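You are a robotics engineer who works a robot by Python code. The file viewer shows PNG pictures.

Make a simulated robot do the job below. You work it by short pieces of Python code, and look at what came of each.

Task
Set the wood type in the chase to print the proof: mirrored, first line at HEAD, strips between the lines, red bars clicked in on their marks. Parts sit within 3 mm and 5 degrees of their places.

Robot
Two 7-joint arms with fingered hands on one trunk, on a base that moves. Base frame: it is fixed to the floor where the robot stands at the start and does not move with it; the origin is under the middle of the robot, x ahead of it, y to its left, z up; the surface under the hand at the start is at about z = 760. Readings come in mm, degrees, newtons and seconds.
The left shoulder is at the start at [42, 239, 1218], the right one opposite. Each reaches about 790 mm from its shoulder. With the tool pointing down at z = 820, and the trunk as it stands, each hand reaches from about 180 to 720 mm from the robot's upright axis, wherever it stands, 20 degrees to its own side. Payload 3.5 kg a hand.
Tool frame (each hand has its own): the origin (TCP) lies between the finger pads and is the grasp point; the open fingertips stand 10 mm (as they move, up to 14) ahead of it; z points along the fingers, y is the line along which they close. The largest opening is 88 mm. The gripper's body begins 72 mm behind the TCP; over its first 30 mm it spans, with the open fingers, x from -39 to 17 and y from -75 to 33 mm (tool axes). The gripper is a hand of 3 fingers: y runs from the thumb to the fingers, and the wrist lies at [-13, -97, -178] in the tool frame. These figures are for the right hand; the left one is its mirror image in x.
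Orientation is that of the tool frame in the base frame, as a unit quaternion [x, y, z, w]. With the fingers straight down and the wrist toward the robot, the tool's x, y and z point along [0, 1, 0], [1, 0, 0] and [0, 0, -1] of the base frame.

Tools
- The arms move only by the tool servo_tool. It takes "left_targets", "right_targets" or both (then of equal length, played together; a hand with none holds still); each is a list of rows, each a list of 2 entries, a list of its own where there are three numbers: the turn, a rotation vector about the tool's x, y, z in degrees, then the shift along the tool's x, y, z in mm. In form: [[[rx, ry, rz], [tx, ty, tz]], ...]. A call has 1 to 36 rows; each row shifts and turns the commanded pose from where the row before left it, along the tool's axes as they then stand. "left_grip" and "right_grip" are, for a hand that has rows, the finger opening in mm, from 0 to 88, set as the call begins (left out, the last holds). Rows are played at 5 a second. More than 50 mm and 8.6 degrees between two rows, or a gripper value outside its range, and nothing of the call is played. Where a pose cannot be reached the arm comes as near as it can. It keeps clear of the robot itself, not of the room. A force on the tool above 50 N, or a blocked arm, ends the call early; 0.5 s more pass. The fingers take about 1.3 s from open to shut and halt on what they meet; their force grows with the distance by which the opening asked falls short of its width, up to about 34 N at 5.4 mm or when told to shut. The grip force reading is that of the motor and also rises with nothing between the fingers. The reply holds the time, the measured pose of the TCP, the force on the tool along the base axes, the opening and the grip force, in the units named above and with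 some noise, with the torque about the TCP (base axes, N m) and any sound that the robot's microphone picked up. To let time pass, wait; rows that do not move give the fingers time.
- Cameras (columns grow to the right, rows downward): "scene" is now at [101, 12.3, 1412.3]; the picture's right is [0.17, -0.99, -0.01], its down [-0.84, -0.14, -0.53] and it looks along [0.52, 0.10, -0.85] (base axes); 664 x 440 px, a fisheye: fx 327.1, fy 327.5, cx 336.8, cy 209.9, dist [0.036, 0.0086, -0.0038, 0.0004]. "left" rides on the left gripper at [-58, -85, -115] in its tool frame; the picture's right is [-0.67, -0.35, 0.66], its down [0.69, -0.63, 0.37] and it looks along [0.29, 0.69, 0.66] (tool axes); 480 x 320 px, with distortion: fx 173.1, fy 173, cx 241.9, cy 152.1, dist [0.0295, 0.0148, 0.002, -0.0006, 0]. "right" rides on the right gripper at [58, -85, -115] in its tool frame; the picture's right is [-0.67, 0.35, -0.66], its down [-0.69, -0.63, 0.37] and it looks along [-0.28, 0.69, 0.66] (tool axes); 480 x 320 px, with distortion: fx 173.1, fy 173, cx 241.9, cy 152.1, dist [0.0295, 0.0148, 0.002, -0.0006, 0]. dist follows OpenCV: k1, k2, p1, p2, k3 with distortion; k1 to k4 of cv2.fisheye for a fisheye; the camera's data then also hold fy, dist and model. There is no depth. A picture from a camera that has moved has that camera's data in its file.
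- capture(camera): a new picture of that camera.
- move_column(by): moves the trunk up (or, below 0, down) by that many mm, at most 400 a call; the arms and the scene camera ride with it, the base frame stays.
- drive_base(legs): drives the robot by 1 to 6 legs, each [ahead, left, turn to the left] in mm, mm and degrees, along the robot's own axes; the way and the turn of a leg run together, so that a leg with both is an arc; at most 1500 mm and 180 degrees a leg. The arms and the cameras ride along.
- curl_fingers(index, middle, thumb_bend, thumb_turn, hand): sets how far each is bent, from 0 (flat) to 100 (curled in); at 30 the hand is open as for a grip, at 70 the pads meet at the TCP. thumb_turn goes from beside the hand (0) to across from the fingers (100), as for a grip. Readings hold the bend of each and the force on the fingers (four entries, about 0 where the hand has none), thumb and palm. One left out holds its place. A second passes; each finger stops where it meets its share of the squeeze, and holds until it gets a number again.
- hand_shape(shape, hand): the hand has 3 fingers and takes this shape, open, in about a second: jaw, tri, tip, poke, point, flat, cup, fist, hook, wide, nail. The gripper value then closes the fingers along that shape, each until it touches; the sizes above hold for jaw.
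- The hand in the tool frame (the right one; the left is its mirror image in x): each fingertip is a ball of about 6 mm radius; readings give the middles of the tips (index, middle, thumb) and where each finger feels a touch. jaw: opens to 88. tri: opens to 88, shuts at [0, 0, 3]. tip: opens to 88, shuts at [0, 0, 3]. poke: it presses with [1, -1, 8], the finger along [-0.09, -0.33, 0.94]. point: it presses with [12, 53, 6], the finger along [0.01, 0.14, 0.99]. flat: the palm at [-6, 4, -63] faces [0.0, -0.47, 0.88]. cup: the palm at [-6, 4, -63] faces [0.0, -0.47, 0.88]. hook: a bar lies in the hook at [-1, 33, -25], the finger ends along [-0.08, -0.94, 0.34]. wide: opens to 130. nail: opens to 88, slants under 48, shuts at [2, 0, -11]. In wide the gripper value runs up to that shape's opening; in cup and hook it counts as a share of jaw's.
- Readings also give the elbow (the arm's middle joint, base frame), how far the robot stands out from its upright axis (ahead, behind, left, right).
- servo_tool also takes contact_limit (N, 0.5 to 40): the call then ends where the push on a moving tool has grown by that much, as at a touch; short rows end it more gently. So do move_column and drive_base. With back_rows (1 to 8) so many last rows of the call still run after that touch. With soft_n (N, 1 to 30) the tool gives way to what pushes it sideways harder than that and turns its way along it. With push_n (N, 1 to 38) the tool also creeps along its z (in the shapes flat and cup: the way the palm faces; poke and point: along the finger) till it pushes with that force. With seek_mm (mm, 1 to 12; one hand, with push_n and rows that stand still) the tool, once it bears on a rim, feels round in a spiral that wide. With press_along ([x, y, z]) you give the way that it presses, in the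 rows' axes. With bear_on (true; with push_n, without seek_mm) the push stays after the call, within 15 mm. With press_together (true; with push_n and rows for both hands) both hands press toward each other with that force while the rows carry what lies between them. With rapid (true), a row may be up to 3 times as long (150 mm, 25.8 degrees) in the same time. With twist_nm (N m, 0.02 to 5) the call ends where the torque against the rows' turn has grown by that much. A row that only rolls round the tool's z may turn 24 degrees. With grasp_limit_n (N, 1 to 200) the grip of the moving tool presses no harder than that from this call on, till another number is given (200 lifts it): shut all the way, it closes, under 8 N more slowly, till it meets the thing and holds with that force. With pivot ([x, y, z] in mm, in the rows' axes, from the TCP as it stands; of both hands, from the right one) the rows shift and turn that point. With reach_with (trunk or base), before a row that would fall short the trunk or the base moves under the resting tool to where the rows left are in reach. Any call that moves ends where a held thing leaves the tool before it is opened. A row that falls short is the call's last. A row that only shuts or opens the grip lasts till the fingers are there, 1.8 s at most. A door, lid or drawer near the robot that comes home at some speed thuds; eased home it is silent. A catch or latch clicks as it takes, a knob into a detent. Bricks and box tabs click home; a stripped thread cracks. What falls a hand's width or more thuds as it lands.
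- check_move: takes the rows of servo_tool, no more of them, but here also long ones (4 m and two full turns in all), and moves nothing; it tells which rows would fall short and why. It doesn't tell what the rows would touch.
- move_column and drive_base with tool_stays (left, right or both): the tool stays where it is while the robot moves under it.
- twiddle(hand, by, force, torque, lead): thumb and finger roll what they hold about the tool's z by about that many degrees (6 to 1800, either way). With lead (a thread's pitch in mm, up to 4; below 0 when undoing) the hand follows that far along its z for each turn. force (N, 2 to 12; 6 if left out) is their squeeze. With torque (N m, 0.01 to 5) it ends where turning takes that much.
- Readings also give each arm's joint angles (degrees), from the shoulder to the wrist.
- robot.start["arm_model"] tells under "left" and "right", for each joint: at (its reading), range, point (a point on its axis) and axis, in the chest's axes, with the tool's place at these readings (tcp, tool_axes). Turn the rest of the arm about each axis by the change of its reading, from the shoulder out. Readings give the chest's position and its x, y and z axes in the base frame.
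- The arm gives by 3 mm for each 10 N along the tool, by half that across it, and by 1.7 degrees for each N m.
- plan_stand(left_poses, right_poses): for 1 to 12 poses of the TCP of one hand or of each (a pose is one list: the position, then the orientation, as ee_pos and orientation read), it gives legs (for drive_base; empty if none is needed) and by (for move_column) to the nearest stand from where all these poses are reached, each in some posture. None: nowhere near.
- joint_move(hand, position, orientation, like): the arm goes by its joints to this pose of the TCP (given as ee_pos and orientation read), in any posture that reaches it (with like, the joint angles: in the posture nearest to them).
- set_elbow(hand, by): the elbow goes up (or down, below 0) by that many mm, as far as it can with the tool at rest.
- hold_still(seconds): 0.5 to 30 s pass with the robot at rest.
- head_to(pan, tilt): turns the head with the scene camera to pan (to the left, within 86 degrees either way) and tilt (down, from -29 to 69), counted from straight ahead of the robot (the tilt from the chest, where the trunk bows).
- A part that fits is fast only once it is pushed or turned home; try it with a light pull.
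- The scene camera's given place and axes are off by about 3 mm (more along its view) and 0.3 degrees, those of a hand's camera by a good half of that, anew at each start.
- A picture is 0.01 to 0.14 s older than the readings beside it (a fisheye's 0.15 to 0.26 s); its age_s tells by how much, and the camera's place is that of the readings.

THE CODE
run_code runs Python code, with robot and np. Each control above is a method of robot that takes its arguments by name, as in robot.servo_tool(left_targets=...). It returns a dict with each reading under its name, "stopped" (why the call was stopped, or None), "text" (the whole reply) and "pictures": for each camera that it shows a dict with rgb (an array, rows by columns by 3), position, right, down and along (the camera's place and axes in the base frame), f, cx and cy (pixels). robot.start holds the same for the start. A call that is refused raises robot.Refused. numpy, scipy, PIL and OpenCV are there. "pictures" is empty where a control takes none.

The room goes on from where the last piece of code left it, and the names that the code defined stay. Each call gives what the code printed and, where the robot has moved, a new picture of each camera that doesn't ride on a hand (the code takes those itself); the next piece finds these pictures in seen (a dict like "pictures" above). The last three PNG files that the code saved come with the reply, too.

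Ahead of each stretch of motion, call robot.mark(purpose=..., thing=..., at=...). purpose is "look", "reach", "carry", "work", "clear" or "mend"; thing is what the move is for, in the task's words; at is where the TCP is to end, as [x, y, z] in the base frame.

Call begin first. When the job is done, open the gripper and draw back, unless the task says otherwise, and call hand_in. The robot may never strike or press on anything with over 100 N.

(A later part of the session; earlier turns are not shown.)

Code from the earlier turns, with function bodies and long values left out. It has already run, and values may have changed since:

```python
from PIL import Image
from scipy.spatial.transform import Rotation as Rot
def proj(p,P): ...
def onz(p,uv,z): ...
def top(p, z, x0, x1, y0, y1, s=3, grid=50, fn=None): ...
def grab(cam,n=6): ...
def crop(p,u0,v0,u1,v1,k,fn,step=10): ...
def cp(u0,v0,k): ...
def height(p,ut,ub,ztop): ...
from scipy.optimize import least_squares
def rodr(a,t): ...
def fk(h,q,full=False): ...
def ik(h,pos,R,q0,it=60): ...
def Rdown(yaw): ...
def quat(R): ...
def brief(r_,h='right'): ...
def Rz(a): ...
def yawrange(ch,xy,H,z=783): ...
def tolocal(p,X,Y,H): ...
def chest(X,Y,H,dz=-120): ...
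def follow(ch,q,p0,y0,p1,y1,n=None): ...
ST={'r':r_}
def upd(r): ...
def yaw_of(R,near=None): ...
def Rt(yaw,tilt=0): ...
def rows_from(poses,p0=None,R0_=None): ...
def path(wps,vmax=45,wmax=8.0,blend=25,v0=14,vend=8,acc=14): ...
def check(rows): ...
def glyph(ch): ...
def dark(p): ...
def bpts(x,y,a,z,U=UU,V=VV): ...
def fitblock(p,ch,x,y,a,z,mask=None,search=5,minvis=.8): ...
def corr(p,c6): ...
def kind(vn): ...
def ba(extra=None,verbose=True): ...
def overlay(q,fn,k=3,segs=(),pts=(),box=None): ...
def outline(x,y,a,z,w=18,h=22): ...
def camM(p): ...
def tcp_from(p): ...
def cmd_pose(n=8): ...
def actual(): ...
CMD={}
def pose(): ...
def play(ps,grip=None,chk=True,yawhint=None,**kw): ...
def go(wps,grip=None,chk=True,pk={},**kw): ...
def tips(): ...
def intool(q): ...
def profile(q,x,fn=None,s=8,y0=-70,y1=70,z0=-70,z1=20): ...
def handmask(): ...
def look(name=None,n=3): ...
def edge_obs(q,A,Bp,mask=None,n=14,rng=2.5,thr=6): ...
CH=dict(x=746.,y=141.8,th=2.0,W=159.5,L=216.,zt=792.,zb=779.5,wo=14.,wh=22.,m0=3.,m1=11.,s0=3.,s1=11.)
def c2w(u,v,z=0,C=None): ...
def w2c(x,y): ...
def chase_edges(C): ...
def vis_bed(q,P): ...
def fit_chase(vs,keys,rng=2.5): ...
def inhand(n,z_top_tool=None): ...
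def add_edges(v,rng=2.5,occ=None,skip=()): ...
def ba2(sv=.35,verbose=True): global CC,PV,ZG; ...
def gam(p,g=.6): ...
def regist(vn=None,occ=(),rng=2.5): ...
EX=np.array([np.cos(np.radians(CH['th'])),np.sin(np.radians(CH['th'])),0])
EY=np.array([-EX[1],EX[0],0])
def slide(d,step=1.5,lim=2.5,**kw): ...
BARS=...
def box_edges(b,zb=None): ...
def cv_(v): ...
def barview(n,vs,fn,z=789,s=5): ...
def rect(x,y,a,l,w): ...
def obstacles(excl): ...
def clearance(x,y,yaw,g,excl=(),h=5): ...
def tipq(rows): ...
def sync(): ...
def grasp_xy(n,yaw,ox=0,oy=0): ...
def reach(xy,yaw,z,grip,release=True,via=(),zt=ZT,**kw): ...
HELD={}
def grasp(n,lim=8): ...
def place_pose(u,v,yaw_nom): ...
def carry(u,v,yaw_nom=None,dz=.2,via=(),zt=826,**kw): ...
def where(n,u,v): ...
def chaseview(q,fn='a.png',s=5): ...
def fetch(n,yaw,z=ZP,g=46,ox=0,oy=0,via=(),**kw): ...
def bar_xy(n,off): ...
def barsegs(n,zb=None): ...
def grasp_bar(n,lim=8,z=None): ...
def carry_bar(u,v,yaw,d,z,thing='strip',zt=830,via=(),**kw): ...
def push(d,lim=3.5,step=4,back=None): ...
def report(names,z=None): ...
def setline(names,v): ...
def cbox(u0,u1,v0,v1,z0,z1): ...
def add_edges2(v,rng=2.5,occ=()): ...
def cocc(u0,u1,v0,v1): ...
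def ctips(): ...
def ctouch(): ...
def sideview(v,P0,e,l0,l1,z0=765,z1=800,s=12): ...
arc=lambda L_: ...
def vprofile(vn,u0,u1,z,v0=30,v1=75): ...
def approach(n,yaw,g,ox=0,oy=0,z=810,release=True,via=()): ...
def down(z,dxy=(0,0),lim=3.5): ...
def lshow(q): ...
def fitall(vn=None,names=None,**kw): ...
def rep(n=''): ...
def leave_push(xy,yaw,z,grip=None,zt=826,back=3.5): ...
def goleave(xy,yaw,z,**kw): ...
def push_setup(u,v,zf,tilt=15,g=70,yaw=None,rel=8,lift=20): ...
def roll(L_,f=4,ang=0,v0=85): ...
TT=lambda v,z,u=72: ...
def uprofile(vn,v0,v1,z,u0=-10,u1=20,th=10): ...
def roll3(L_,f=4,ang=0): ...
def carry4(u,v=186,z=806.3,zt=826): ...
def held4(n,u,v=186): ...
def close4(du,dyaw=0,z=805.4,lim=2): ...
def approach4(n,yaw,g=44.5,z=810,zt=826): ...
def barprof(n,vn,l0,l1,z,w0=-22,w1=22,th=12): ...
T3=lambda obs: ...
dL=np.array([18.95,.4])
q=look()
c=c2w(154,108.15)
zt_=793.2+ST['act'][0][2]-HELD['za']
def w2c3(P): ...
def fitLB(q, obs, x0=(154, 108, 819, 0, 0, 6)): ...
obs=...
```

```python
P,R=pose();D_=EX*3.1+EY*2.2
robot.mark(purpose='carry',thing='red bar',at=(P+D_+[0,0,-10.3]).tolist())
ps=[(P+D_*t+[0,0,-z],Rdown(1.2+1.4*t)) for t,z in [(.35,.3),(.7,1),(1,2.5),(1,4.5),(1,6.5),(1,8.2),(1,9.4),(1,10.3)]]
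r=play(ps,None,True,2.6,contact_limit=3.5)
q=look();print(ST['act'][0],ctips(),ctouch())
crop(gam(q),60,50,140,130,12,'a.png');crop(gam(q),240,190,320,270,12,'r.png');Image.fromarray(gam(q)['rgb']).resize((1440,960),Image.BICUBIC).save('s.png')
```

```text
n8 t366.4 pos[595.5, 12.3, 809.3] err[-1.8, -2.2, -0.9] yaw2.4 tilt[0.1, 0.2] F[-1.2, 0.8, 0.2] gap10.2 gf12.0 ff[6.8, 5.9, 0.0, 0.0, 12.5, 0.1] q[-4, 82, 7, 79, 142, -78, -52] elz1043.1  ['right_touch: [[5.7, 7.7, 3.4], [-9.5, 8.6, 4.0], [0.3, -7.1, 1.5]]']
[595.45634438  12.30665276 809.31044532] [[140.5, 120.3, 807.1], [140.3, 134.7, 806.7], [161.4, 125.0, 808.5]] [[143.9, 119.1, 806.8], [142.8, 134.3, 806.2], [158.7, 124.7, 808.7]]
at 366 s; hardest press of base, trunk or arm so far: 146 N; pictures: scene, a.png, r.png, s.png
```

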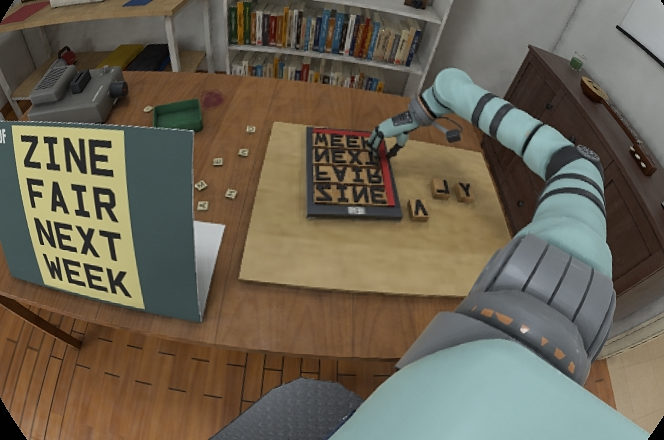

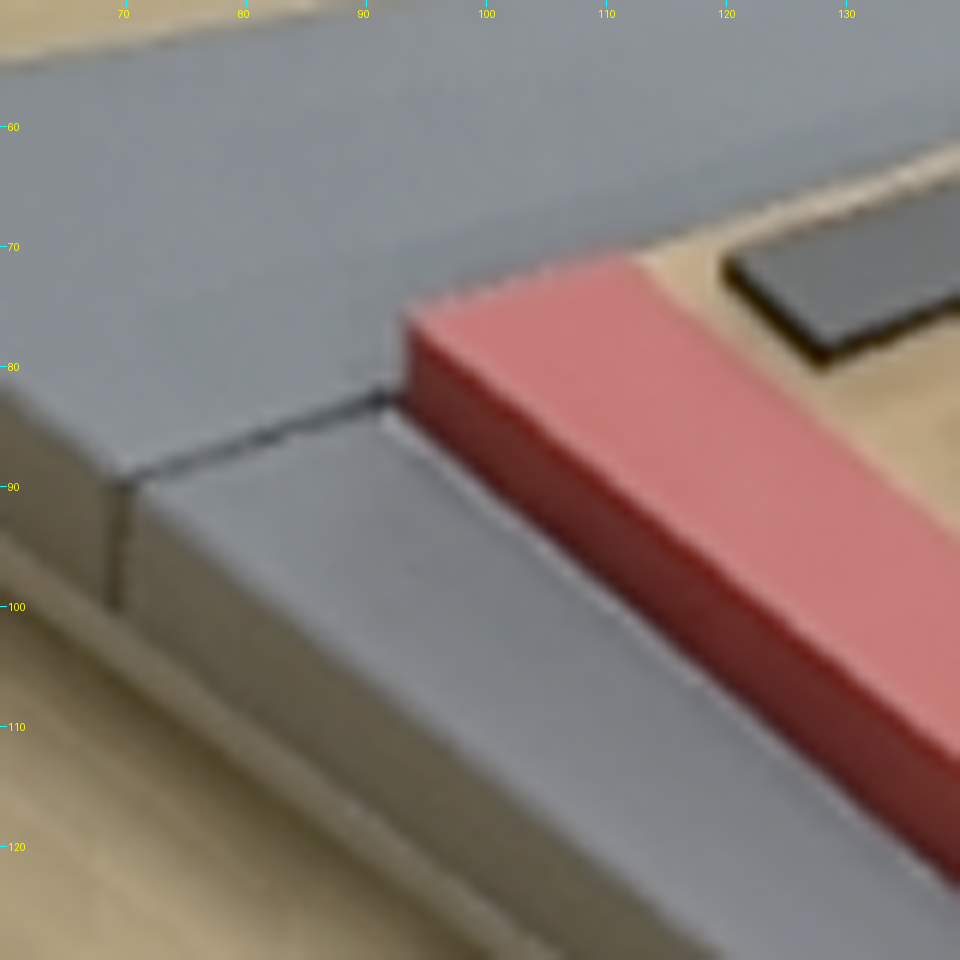

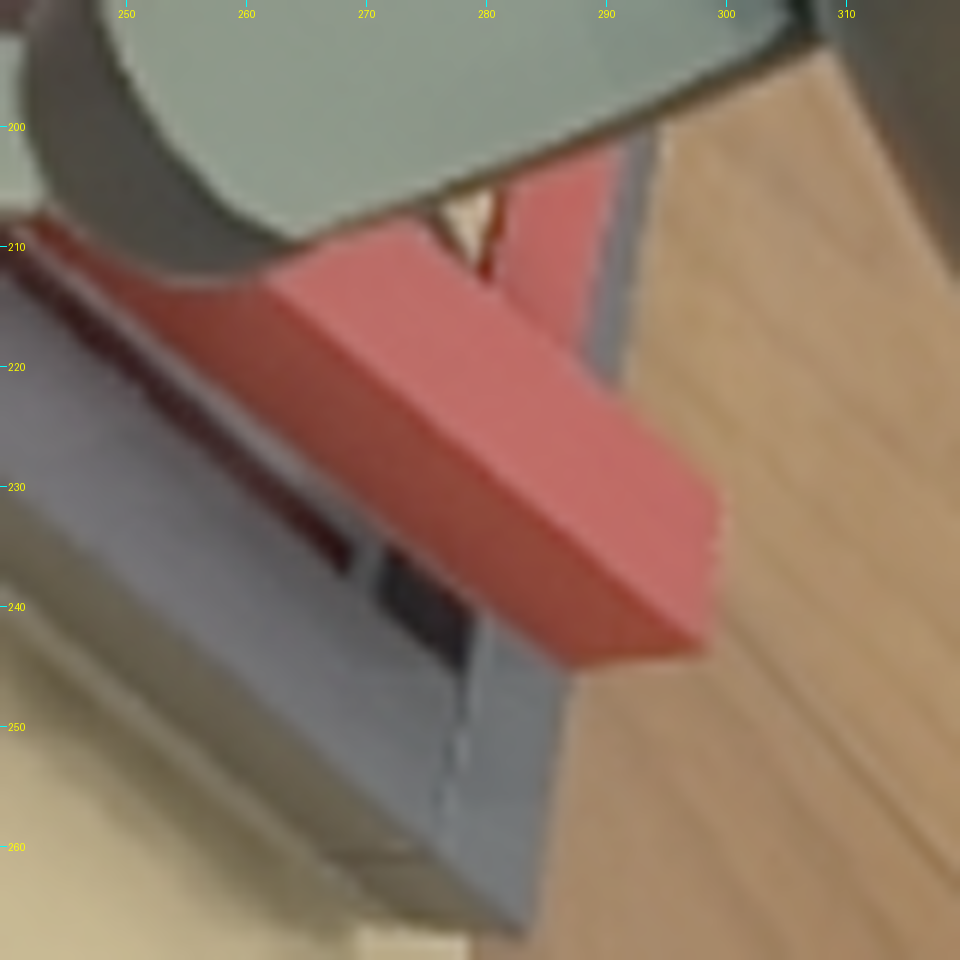

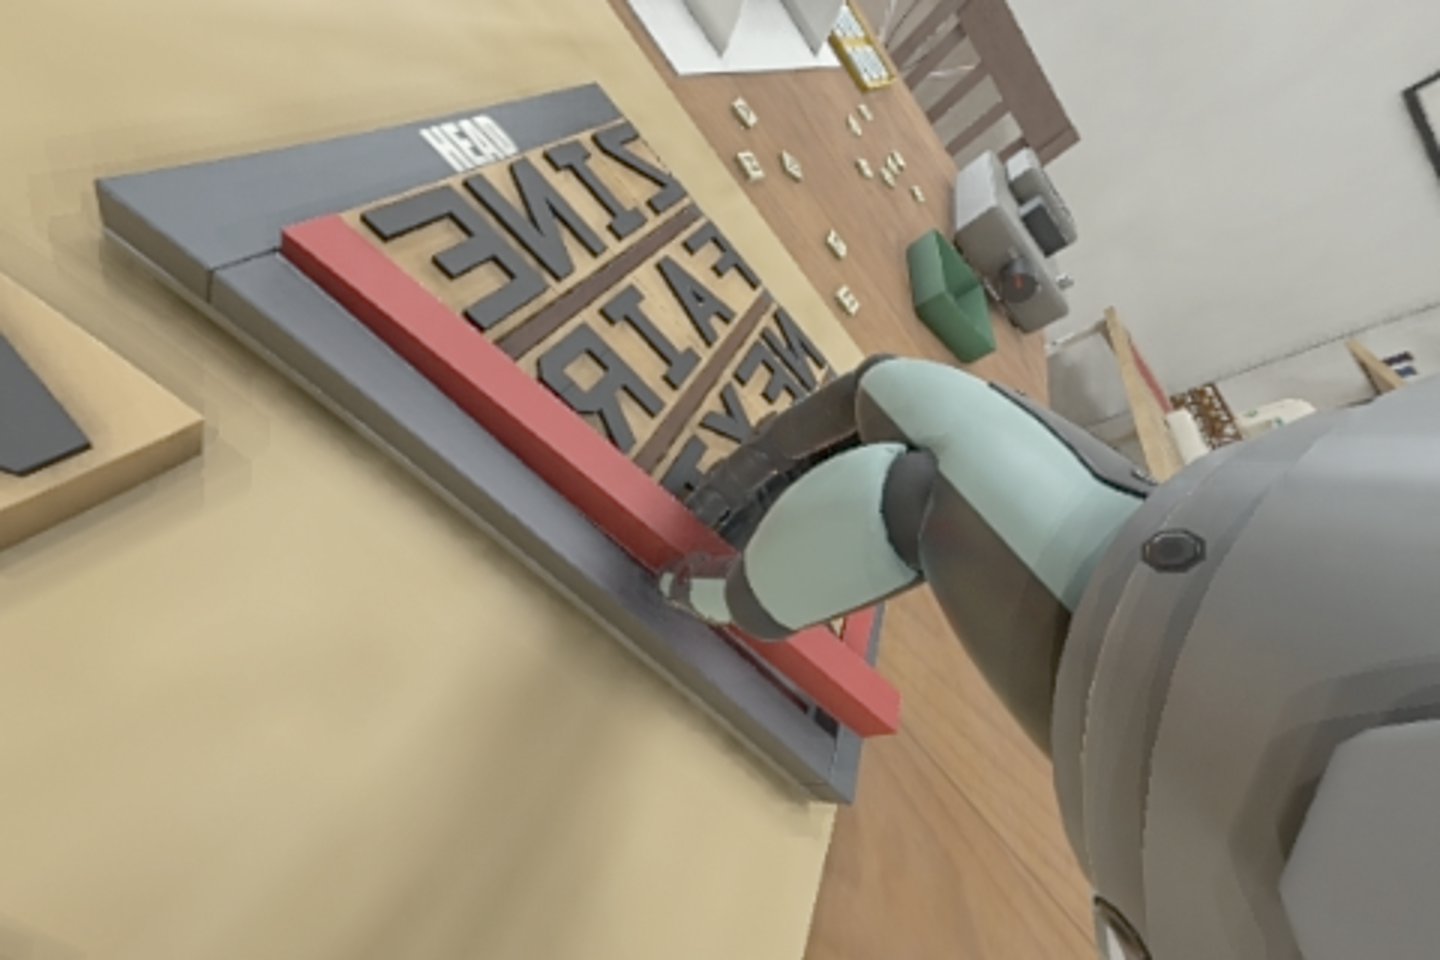

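```python
obs=[((6.9,-107,0),(93.4,75.5)),((-6.9,-107,0),(111.8,70)),((6.9,107,0),(298.3,244)),((-6.9,107,0),(299.8,230.3)),((6.9,107,-16),(286.8,245.6))]
xL=fitLB(q,obs,(152,107,810,0,0,5))
print(w2c3(onz(q,np.array([[91.3,83]]),791.8)[0]).round(1),w2c3(onz(q,np.array([[278.2,246.3]]),791.8)[0]).round(1),w2c3(ST['act'][0]).round(1));report(['E2','R','N1','I2','X'])
```

```text
pose [ 1.530e+02  1.083e+02  8.094e+02  2.000e-01 -1.600e+00  4.700e+00] res 0.86
[[160.3   1.6 800.8]
 [160.7   3.  784.9]
 [158.5   3.3 780.3]
 [146.9   3.  784.5]
 [159.6 214.9 818.5]
 [160.  216.2 802.5]
 [157.7 216.6 798. ]
 [146.2 216.2 802.1]
 [153.1 127.5 807. ]]
[160.3   1.  791.8] [160.2 217.3 791.8] [153.4 127.  809.3]
 E2[127.8  22.9]a0.3 R[126.9  74.9]a-1.7 N1[91.8 22.8]a-1.2 I2[91.5 74.8]a-0.0
at 366 s; hardest press of base, trunk or arm so far: 146 N; pictures: none, as the robot has not moved
```

```python
P,R=pose();D_=EY*2.2+EX*.5+[0,0,.3]
robot.mark(purpose='carry',thing='red bar',at=(P+D_).tolist())
r=play([(P+D_*.5,R),(P+D_,R)],contact_limit=4)
q=look();print(ST['act'][0],ctips())
crop(gam(q),60,50,140,130,12,'a.png');crop(gam(q),240,190,320,270,12,'r.png')
```

```text
n2 t366.9 pos[595.9, 15.2, 809.4] err[-1.7, -1.5, -1.1] yaw2.4 tilt[0.0, 0.2] F[-0.7, -1.4, -0.6] gap10.1 gf11.9 ff[6.5, 4.8, 0.0, 0.0, 11.8, 0.1] q[-5, 82, 8, 80, 142, -77, -52] elz1042.8  ['right_touch: [[5.2, 6.7, 3.4], [-10.0, 7.0, 2.9], [-1.0, -6.8, 2.3]]']
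[595.898428    15.19484688 809.40092112] [[140.0, 118.1, 807.4], [139.8, 132.5, 807.0], [160.6, 123.5, 808.1]]
at 367 s; hardest press of base, trunk or arm so far: 146 N; pictures: scene, a.png, r.png
```

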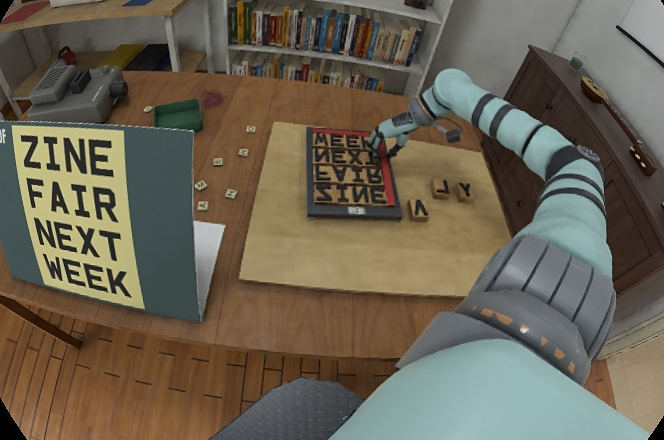

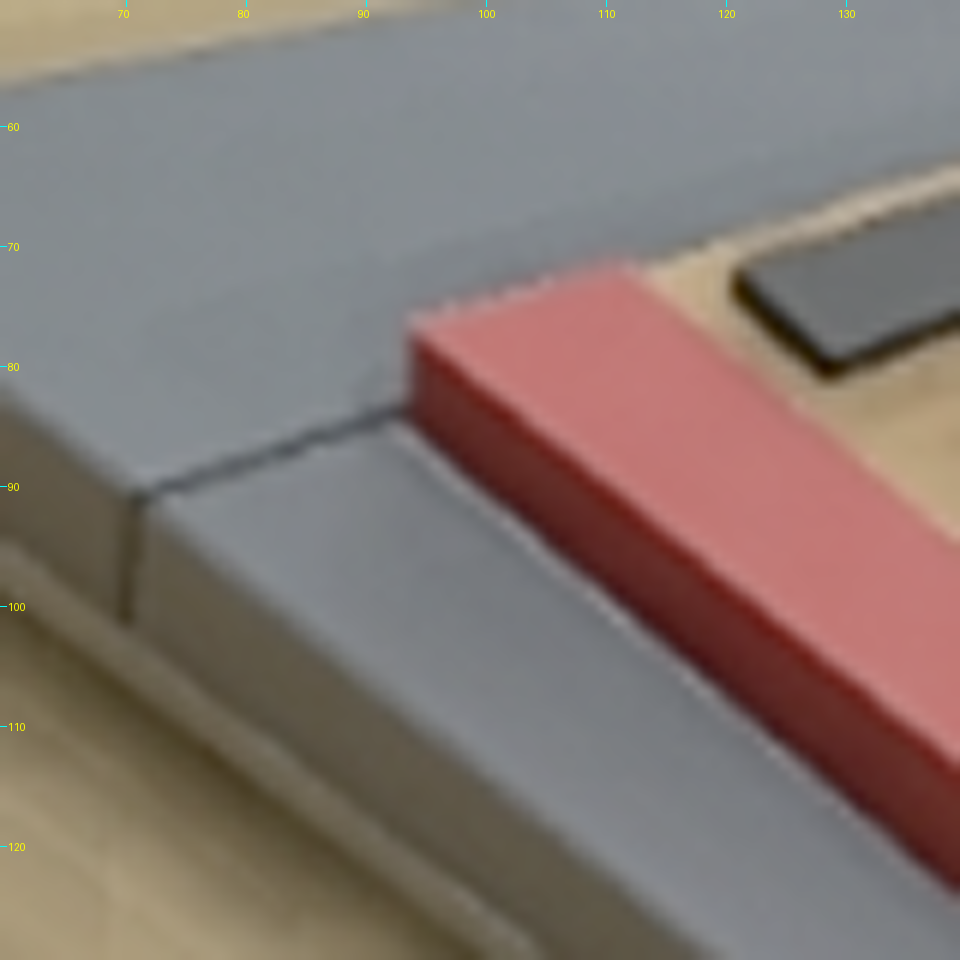

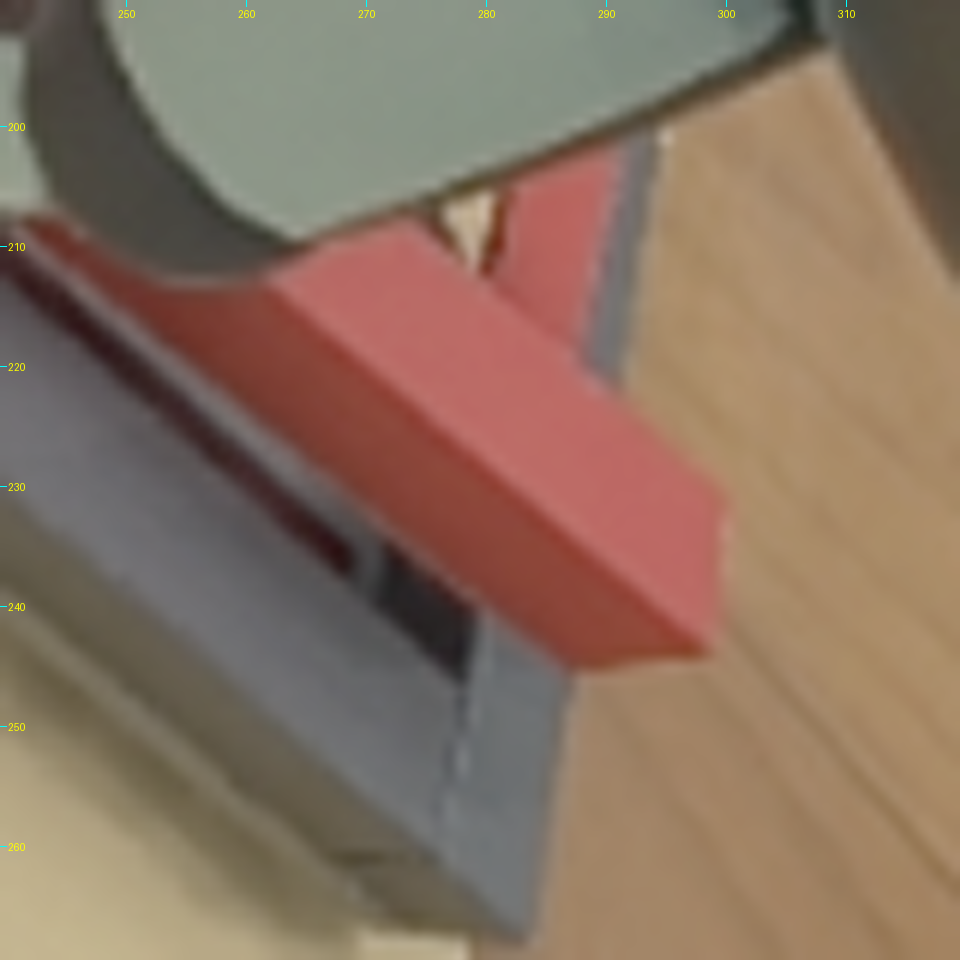

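```python
P,R=pose();P1=P+[0,0,.6]
robot.mark(purpose='clear',thing='red bar',at=(P1+[0,0,15]).tolist())
r=play([(P1,R),(P1,R),(P1+[0,0,5],R),(P1+[0,0,15],R)],grip=16)
print([l for l in r['text'].split('\n') if 'sound' in l or 'hear' in l or 'click' in l])
q=look();Image.fromarray(gam(q)['rgb']).resize((1440,960),Image.BICUBIC).save('s.png')
c=c2w(152,108.15);BARS['LB'].update(x=c[0],y=c[1],a=CH['th']+90);barview('LB',[ST['last']],'a.png',z=800,s=5);report(['E2','R','N1','I2','X']);crop(gam(q),220,170,300,250,12,'r.png')
```

```text
n4 t368.7 pos[595.8, 16.9, 825.1] err[-1.9, 0.1, -1.0] yaw2.3 tilt[0.1, 0.2] F[-0.6, -0.6, 0.2] gap17.2 gf0.0 ff[0.0, 0.0, 0.0, 0.1, 0.0, 0.0] q[-7, 84, 10, 81, 144, -78, -51] elz1055.8  
[]
 E2[127.7  21.2]a0.2 R[127.5  73.2]a-2.1 N1[91.8 21.2]a-1.1 I2[91.7 73. ]a-0.1
at 369 s; hardest press of base, trunk or arm so far: 146 N; pictures: scene, s.png, a.png, r.png
```

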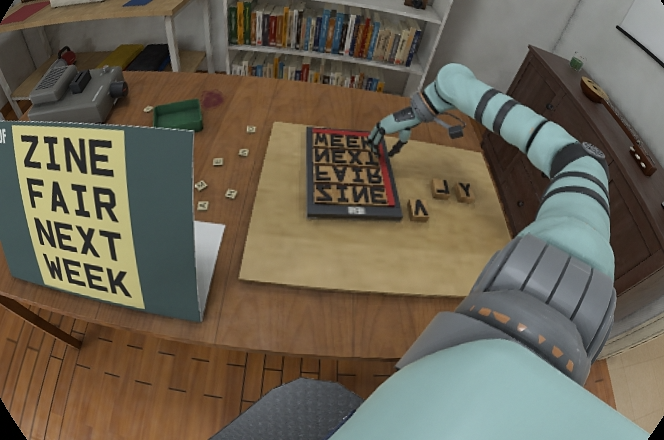

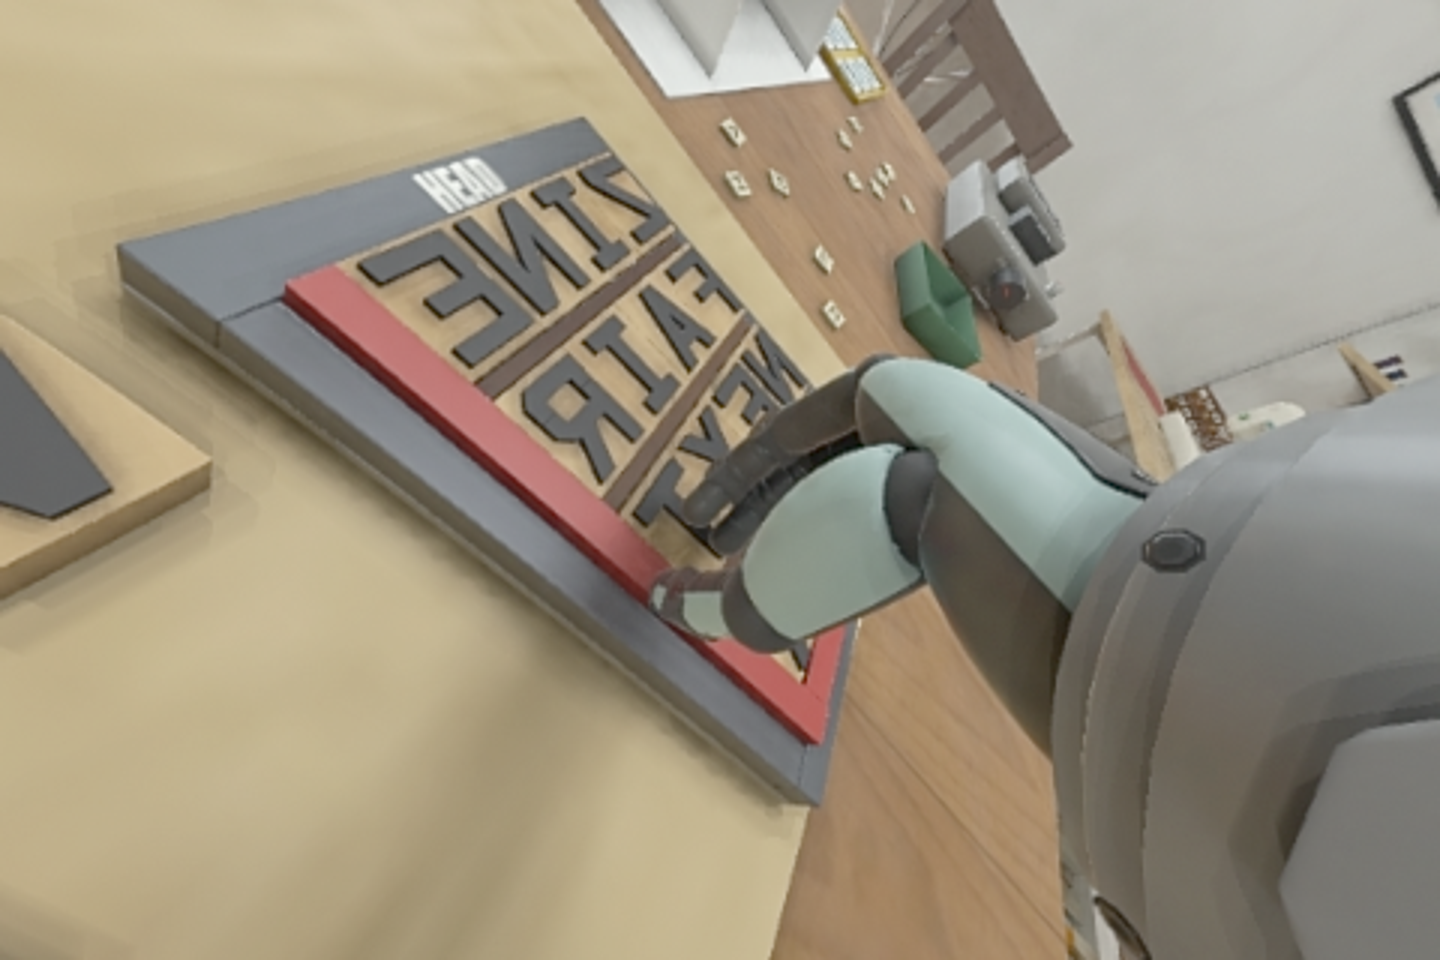

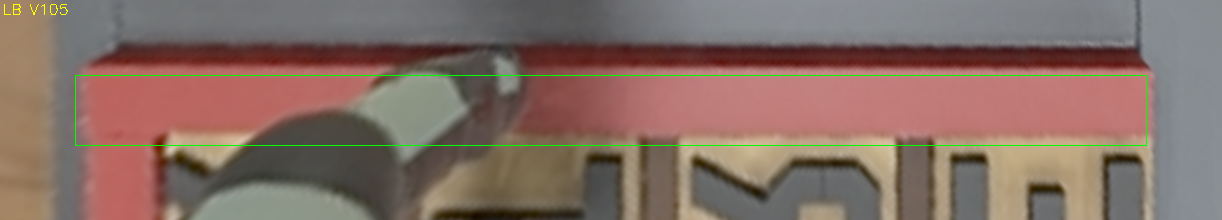

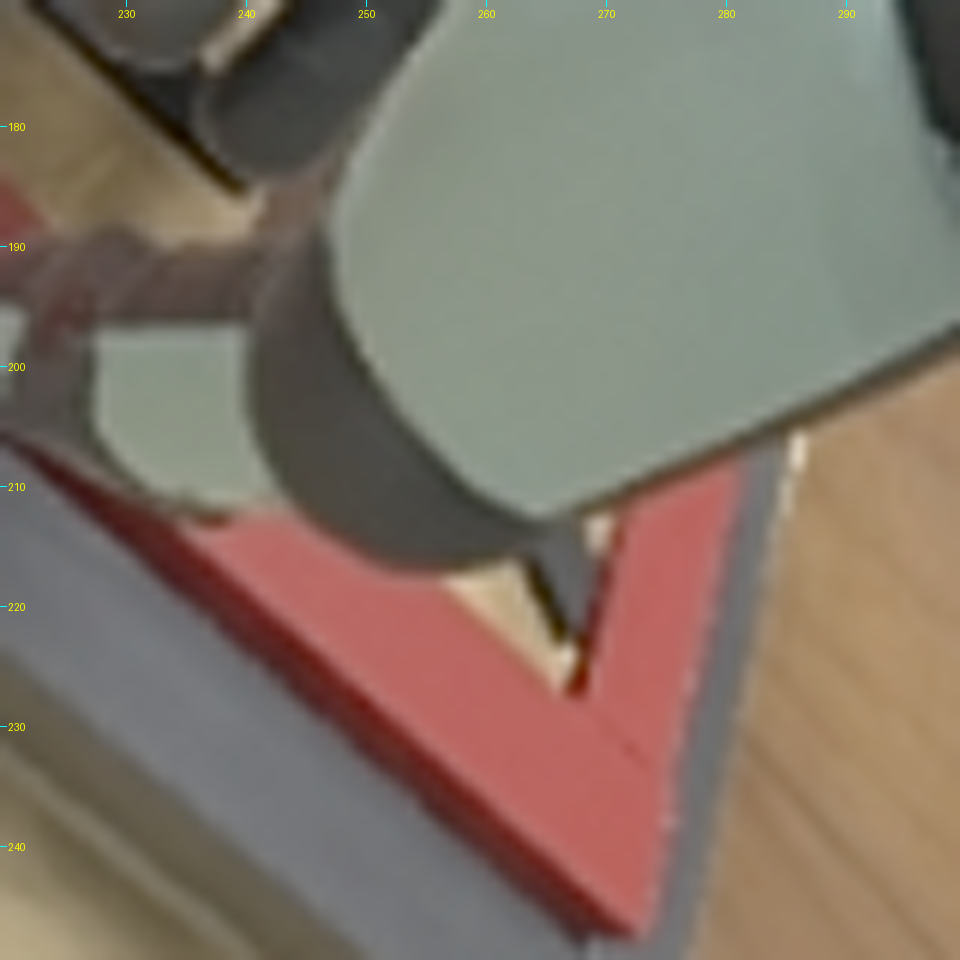

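```python
RP=Rt(2.3,-12);Fp=np.array([1,-1,8.])
PP=lambda u,v,z:c2w(u,v,z)-RP@Fp
robot.mark(purpose='work',thing='red bar',at=PP(152.3,108,798).tolist())
r=upd(robot.hand_shape(shape='poke',hand='right'));print(r['right_fingertips'])
a_,b_=PP(152.3,108,812),PP(152.3,108,804)
ps,Q=path([(*a_,2.3,-12),(*b_,2.3,-12)],vmax=20,wmax=5,v0=10,vend=4,acc=6,blend=5)
play(ps,None,True,2.3)
q=look();print(ctips(),ST['act'][0]-CMD['p']);crop(gam(q),160,120,300,260,7,'r.png')
snd=lambda r:[l for l in r['text'].split('\n') if any(w in l.lower() for w in ('sound','hear','click','microph'))]
r=slide([0,0,-12],step=1.2,lim=14);print(snd(r),ctips(),ctouch(),r['stopped'])
```

```text
[[1.0, 5.2, 4.5], [-6.9, -2.4, -37.4], [11.2, 0.8, -31.3]]
n5 t371.7 pos[593.3, 29.0, 810.6] err[-1.9, -1.3, -1.4] yaw2.0 tilt[-12.0, 0.2] F[-0.7, -1.4, 0.7] gap0.1 gf0.2 ff[0.0, 0.0, 0.1, 0.1, 0.0, 0.0] q[-10, 74, 18, 79, 149, -81, -57] elz1009.1  
TRUNK moved to [751.9, 655.1, 1091.2] left elbow [1092.3, 757.2, 813.6] [27.7, 17.0, 14.9, 119.9, 54.4, -129.7, 43.5]
[[153.1, 107.6, 810.6], [164.3, 116.6, 849.6], [163.3, 104.1, 845.1]] [-1.9220591  -1.32709047 -1.4150308 ]
n10 t374.2 pos[595.0, 28.8, 807.9] err[-0.4, -1.8, 1.8] yaw2.1 tilt[-12.1, 0.0] F[-1.0, -1.1, 3.5] gap0.1 gf0.2 ff[2.3, 0.0, 0.0, 0.0, 0.0, 0.0] q[-10, 73, 18, 79, 148, -81, -57] elz1005.6 STOP:stopped in row 10 (right hand): the force on the tool changed by as mu ['right_touch: [[3.0, 1.4, 7.5], -, -]', 'heard: snap']
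['heard: snap'] [[153.0, 107.4, 804.7], [164.2, 116.4, 843.7], [163.2, 103.9, 839.2]] [[150.0, 105.8, 799.1], None, None] stopped in row 10 (right hand): the force on the tool changed by as much as was asked; the commanded pose now lies on the row's line, as far along as the tool got
at 374 s; hardest press of base, trunk or arm so far: 146 N; pictures: scene, r.png
```

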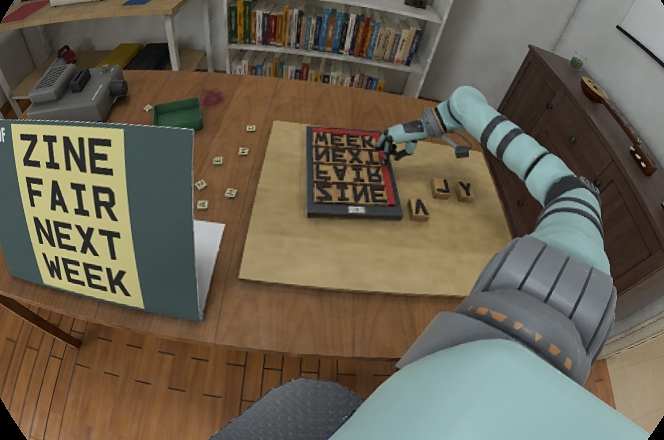

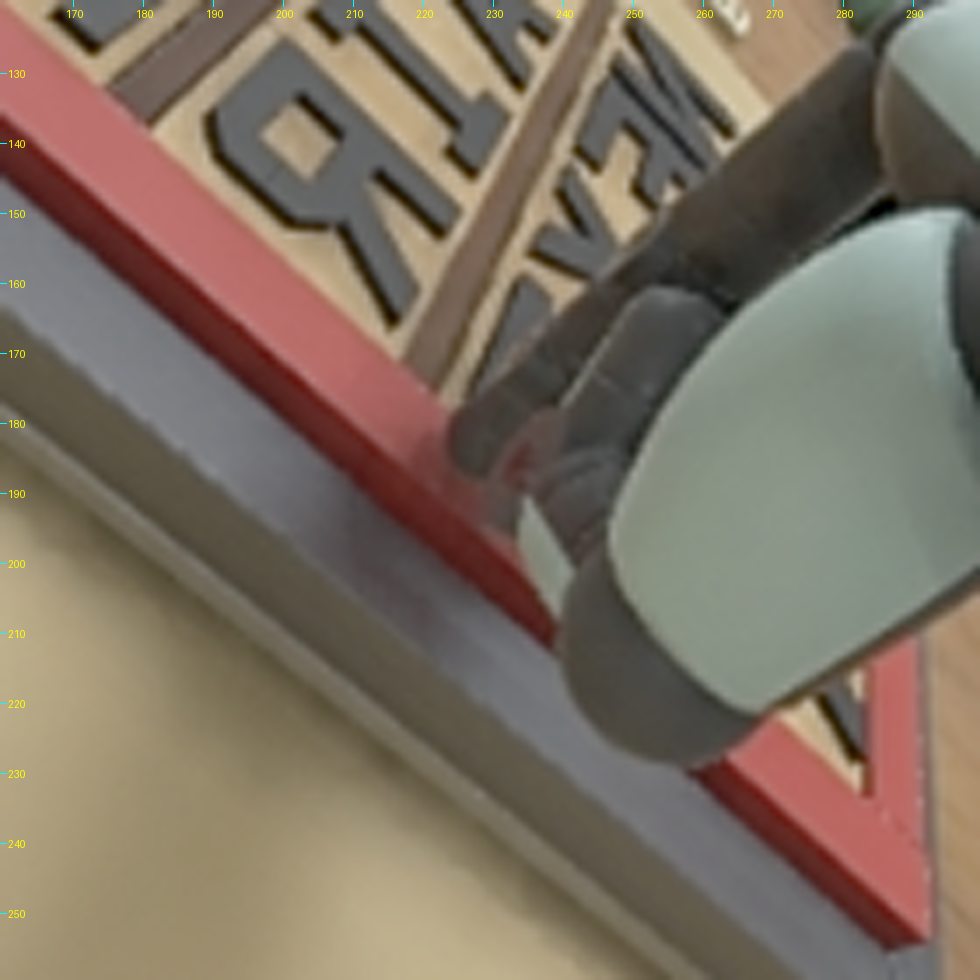

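```python
q0=look();vA=ST['last']
robot.mark(purpose='work',thing='red bar',at=PP(72.8,208.6,798).tolist())
P,R=pose();a_,b_=PP(72.8,208.6,814),PP(72.8,208.6,804)
ps,Q=path([(P[0],P[1],a_[2],2.3,-12),(*a_,2.3,-12),(*b_,2.3,-12)],vmax=36,wmax=8,v0=6,vend=4,acc=10,blend=8)
play(ps,None,True,2.3)
q=look();vB=ST['last'];print(ctips(),ST['act'][0]-CMD['p']);Image.fromarray(gam(q)['rgb']).resize((1440,960),Image.BICUBIC).save('s.png')
r=slide([0,0,-12],step=1.2,lim=14);print(snd(r),ctips(),ctouch(),r['stopped'])
q=look();vC=ST['last'];Image.fromarray(gam(q)['rgb']).resize((1440,960),Image.BICUBIC).save('r.png')
```

```text
n8 t376.2 pos[677.7, -67.4, 812.4] err[-0.4, 0.1, 0.3] yaw2.1 tilt[-12.0, 0.2] F[0.3, -1.5, 0.6] gap0.1 gf0.1 ff[0.0, 0.1, 0.0, 0.0, 0.0, 0.1] q[33, 68, -4, 49, 140, -94, -54] elz989.2  
[[73.6, 208.2, 810.6], [84.8, 217.2, 849.6], [83.8, 204.7, 845.1]] [-0.41445387  0.05870755  0.3401633 ]
n10 t378.9 pos[676.2, -69.7, 808.8] err[-2.1, -2.2, 2.4] yaw2.1 tilt[-12.1, 0.1] F[-1.3, -0.3, 3.1] gap0.1 gf0.1 ff[3.3, 0.1, 0.1, 0.1, 0.1, 0.0] q[34, 67, -4, 48, 140, -94, -54] elz988.8 STOP:stopped in row 10 (right hand): the force on the tool changed by as mu ['right_touch: [[4.6, 4.0, 9.5], -, -]', 'heard: snap']
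['heard: snap'] [[72.1, 208.0, 803.6], [84.6, 217.2, 844.0], [83.6, 204.7, 839.5]] [[67.4, 205.0, 797.9], None, None] stopped in row 10 (right hand): the force on the tool changed by as much as was asked; the commanded pose now lies on the row's line, as far along as the tool got
at 379 s; hardest press of base, trunk or arm so far: 146 N; pictures: scene, s.png, r.png
```

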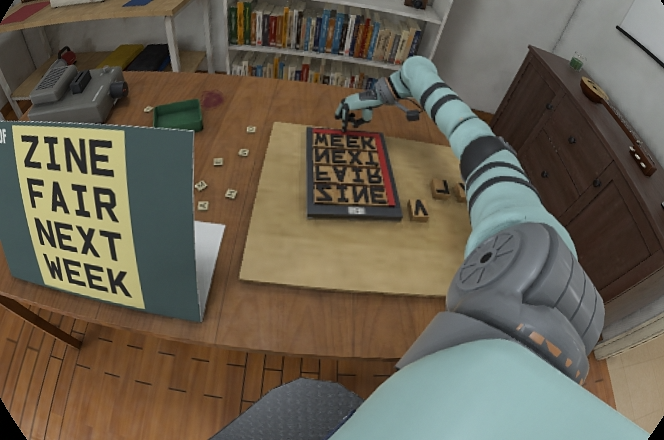

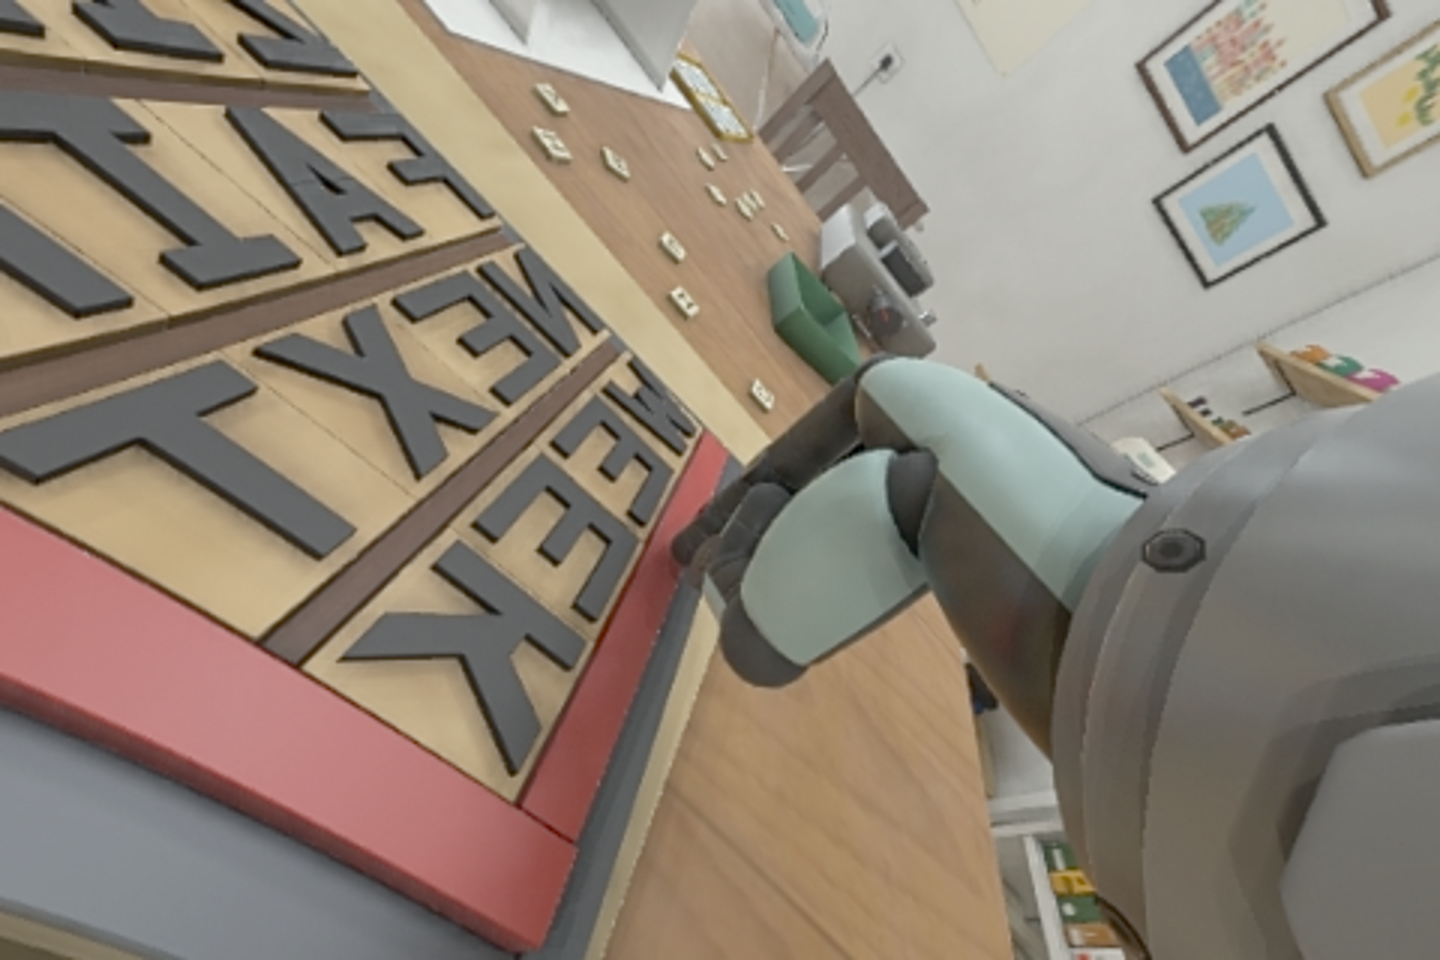

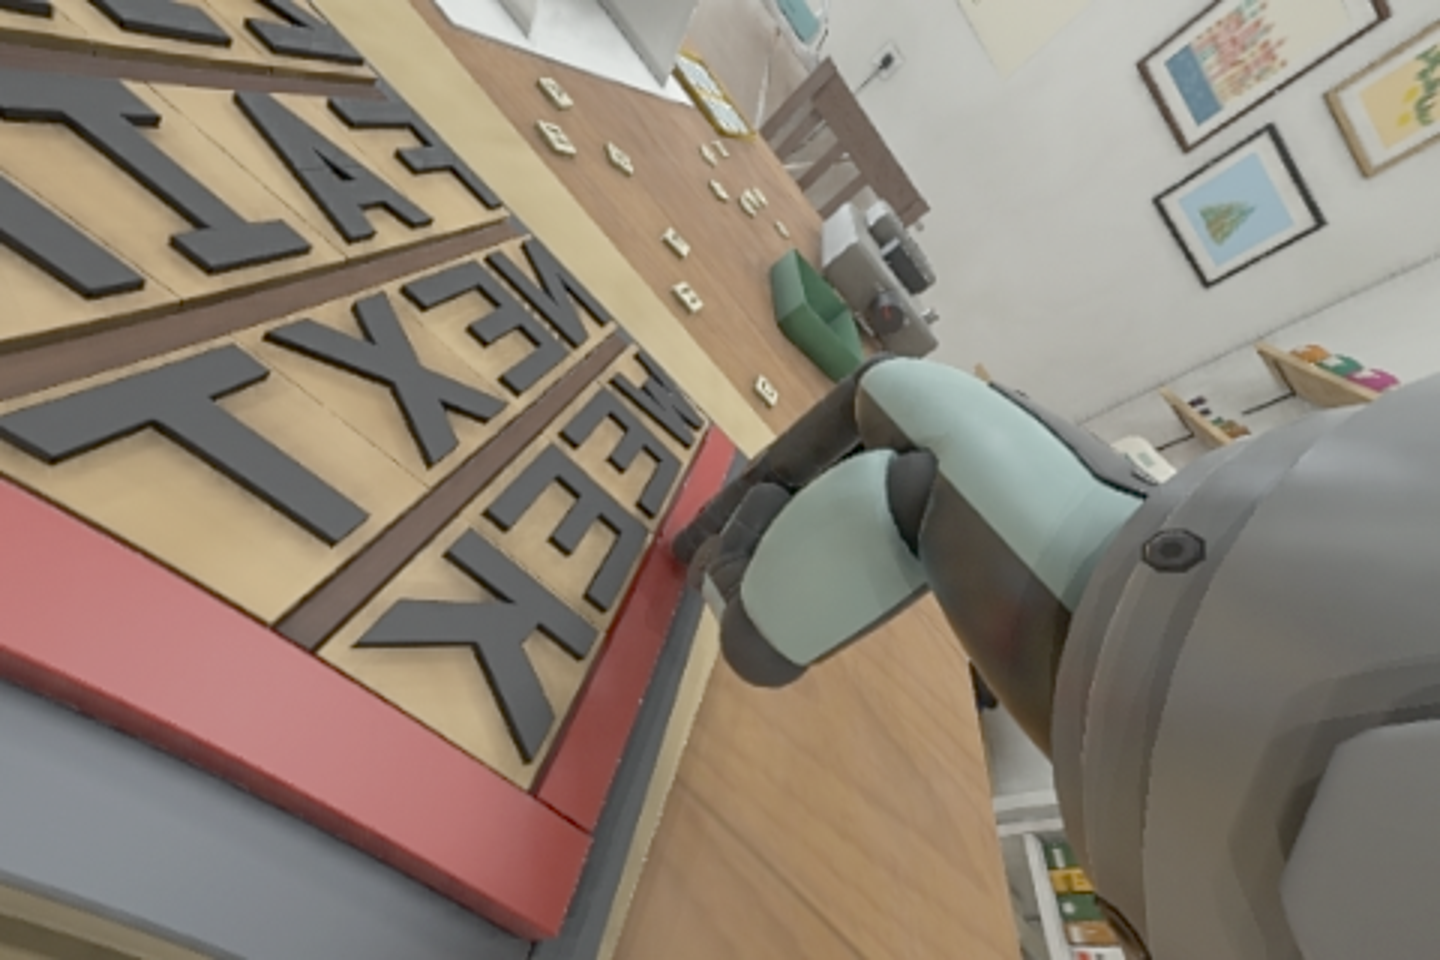

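```python
P,R=pose();E_=c2w(205,205,885)
robot.mark(purpose='clear',thing='red bar',at=E_.tolist())
go([(P[0],P[1],P[2]+28,2.3,-12),(*E_,2,0)],pk=dict(v0=8,vend=8,acc=12,blend=16))
r=upd(robot.hand_shape(shape='jaw',hand='right'));print(r['right_finger_gap'],snd(r))
setline(['Z','I1','N1','E2'],22);setline(['F','A','I2','R'],74);setline(['N2','E1','X','T'],126);setline(['W','E4','E3','K'],178)
q=look(n=6);chaseview(q,'a.png',s=5)
for L_ in (['Z','I1','N1','E2'],['F','A','I2','R'],['N2','E1','X','T'],['W','E4','E3','K']): report(L_)
f=fitall(minvis=.4,smin=.6)
Image.fromarray(gam(q)['rgb']).resize((1440,960),Image.BICUBIC).save('r.png')
s_=robot.capture(camera='scene')['pictures']['scene'];crop(s_,295,115,415,230,8,'s.png')
```

```text
n8 t381.0 pos[546.9, -69.4, 886.0] err[0.4, -2.1, 1.0] yaw1.9 tilt[-0.0, 0.1] F[-0.3, -1.5, -0.5] gap0.1 gf0.1 ff[0.0, 0.0, 0.1, 0.0, 0.0, 0.0] q[28, 81, 1, 44, 146, -112, -48] elz1050.0  ['heard: pop']
80.8 []
 Z[16.5 20.7]a1.5 I1[52.7 20.9]a0.1 N1[89.  20.7]a-1.4 E2[125.1  20.9]a0.1
 F[17.1 72.8]a-0.1 A[52.4 72.9]a-0.7 I2[89. 73.]a0.1 R[125.1  73.2]a-2.0
 N2[ 16.6 124.9]a-1.9 E1[ 53. 125.]a0.1 X[ 89.1 125.1]a-0.1 T[125.2 125.1]a0.0
 W[ 16.7 177.2]a-1.1 E4[ 53.1 177.3]a-0.2 E3[ 89.6 177.4]a-0.4 K[127.2 177. ]a-0.9
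V110
at 382 s; hardest press of base, trunk or arm so far: 146 N; pictures: scene, a.png, r.png, s.png
```

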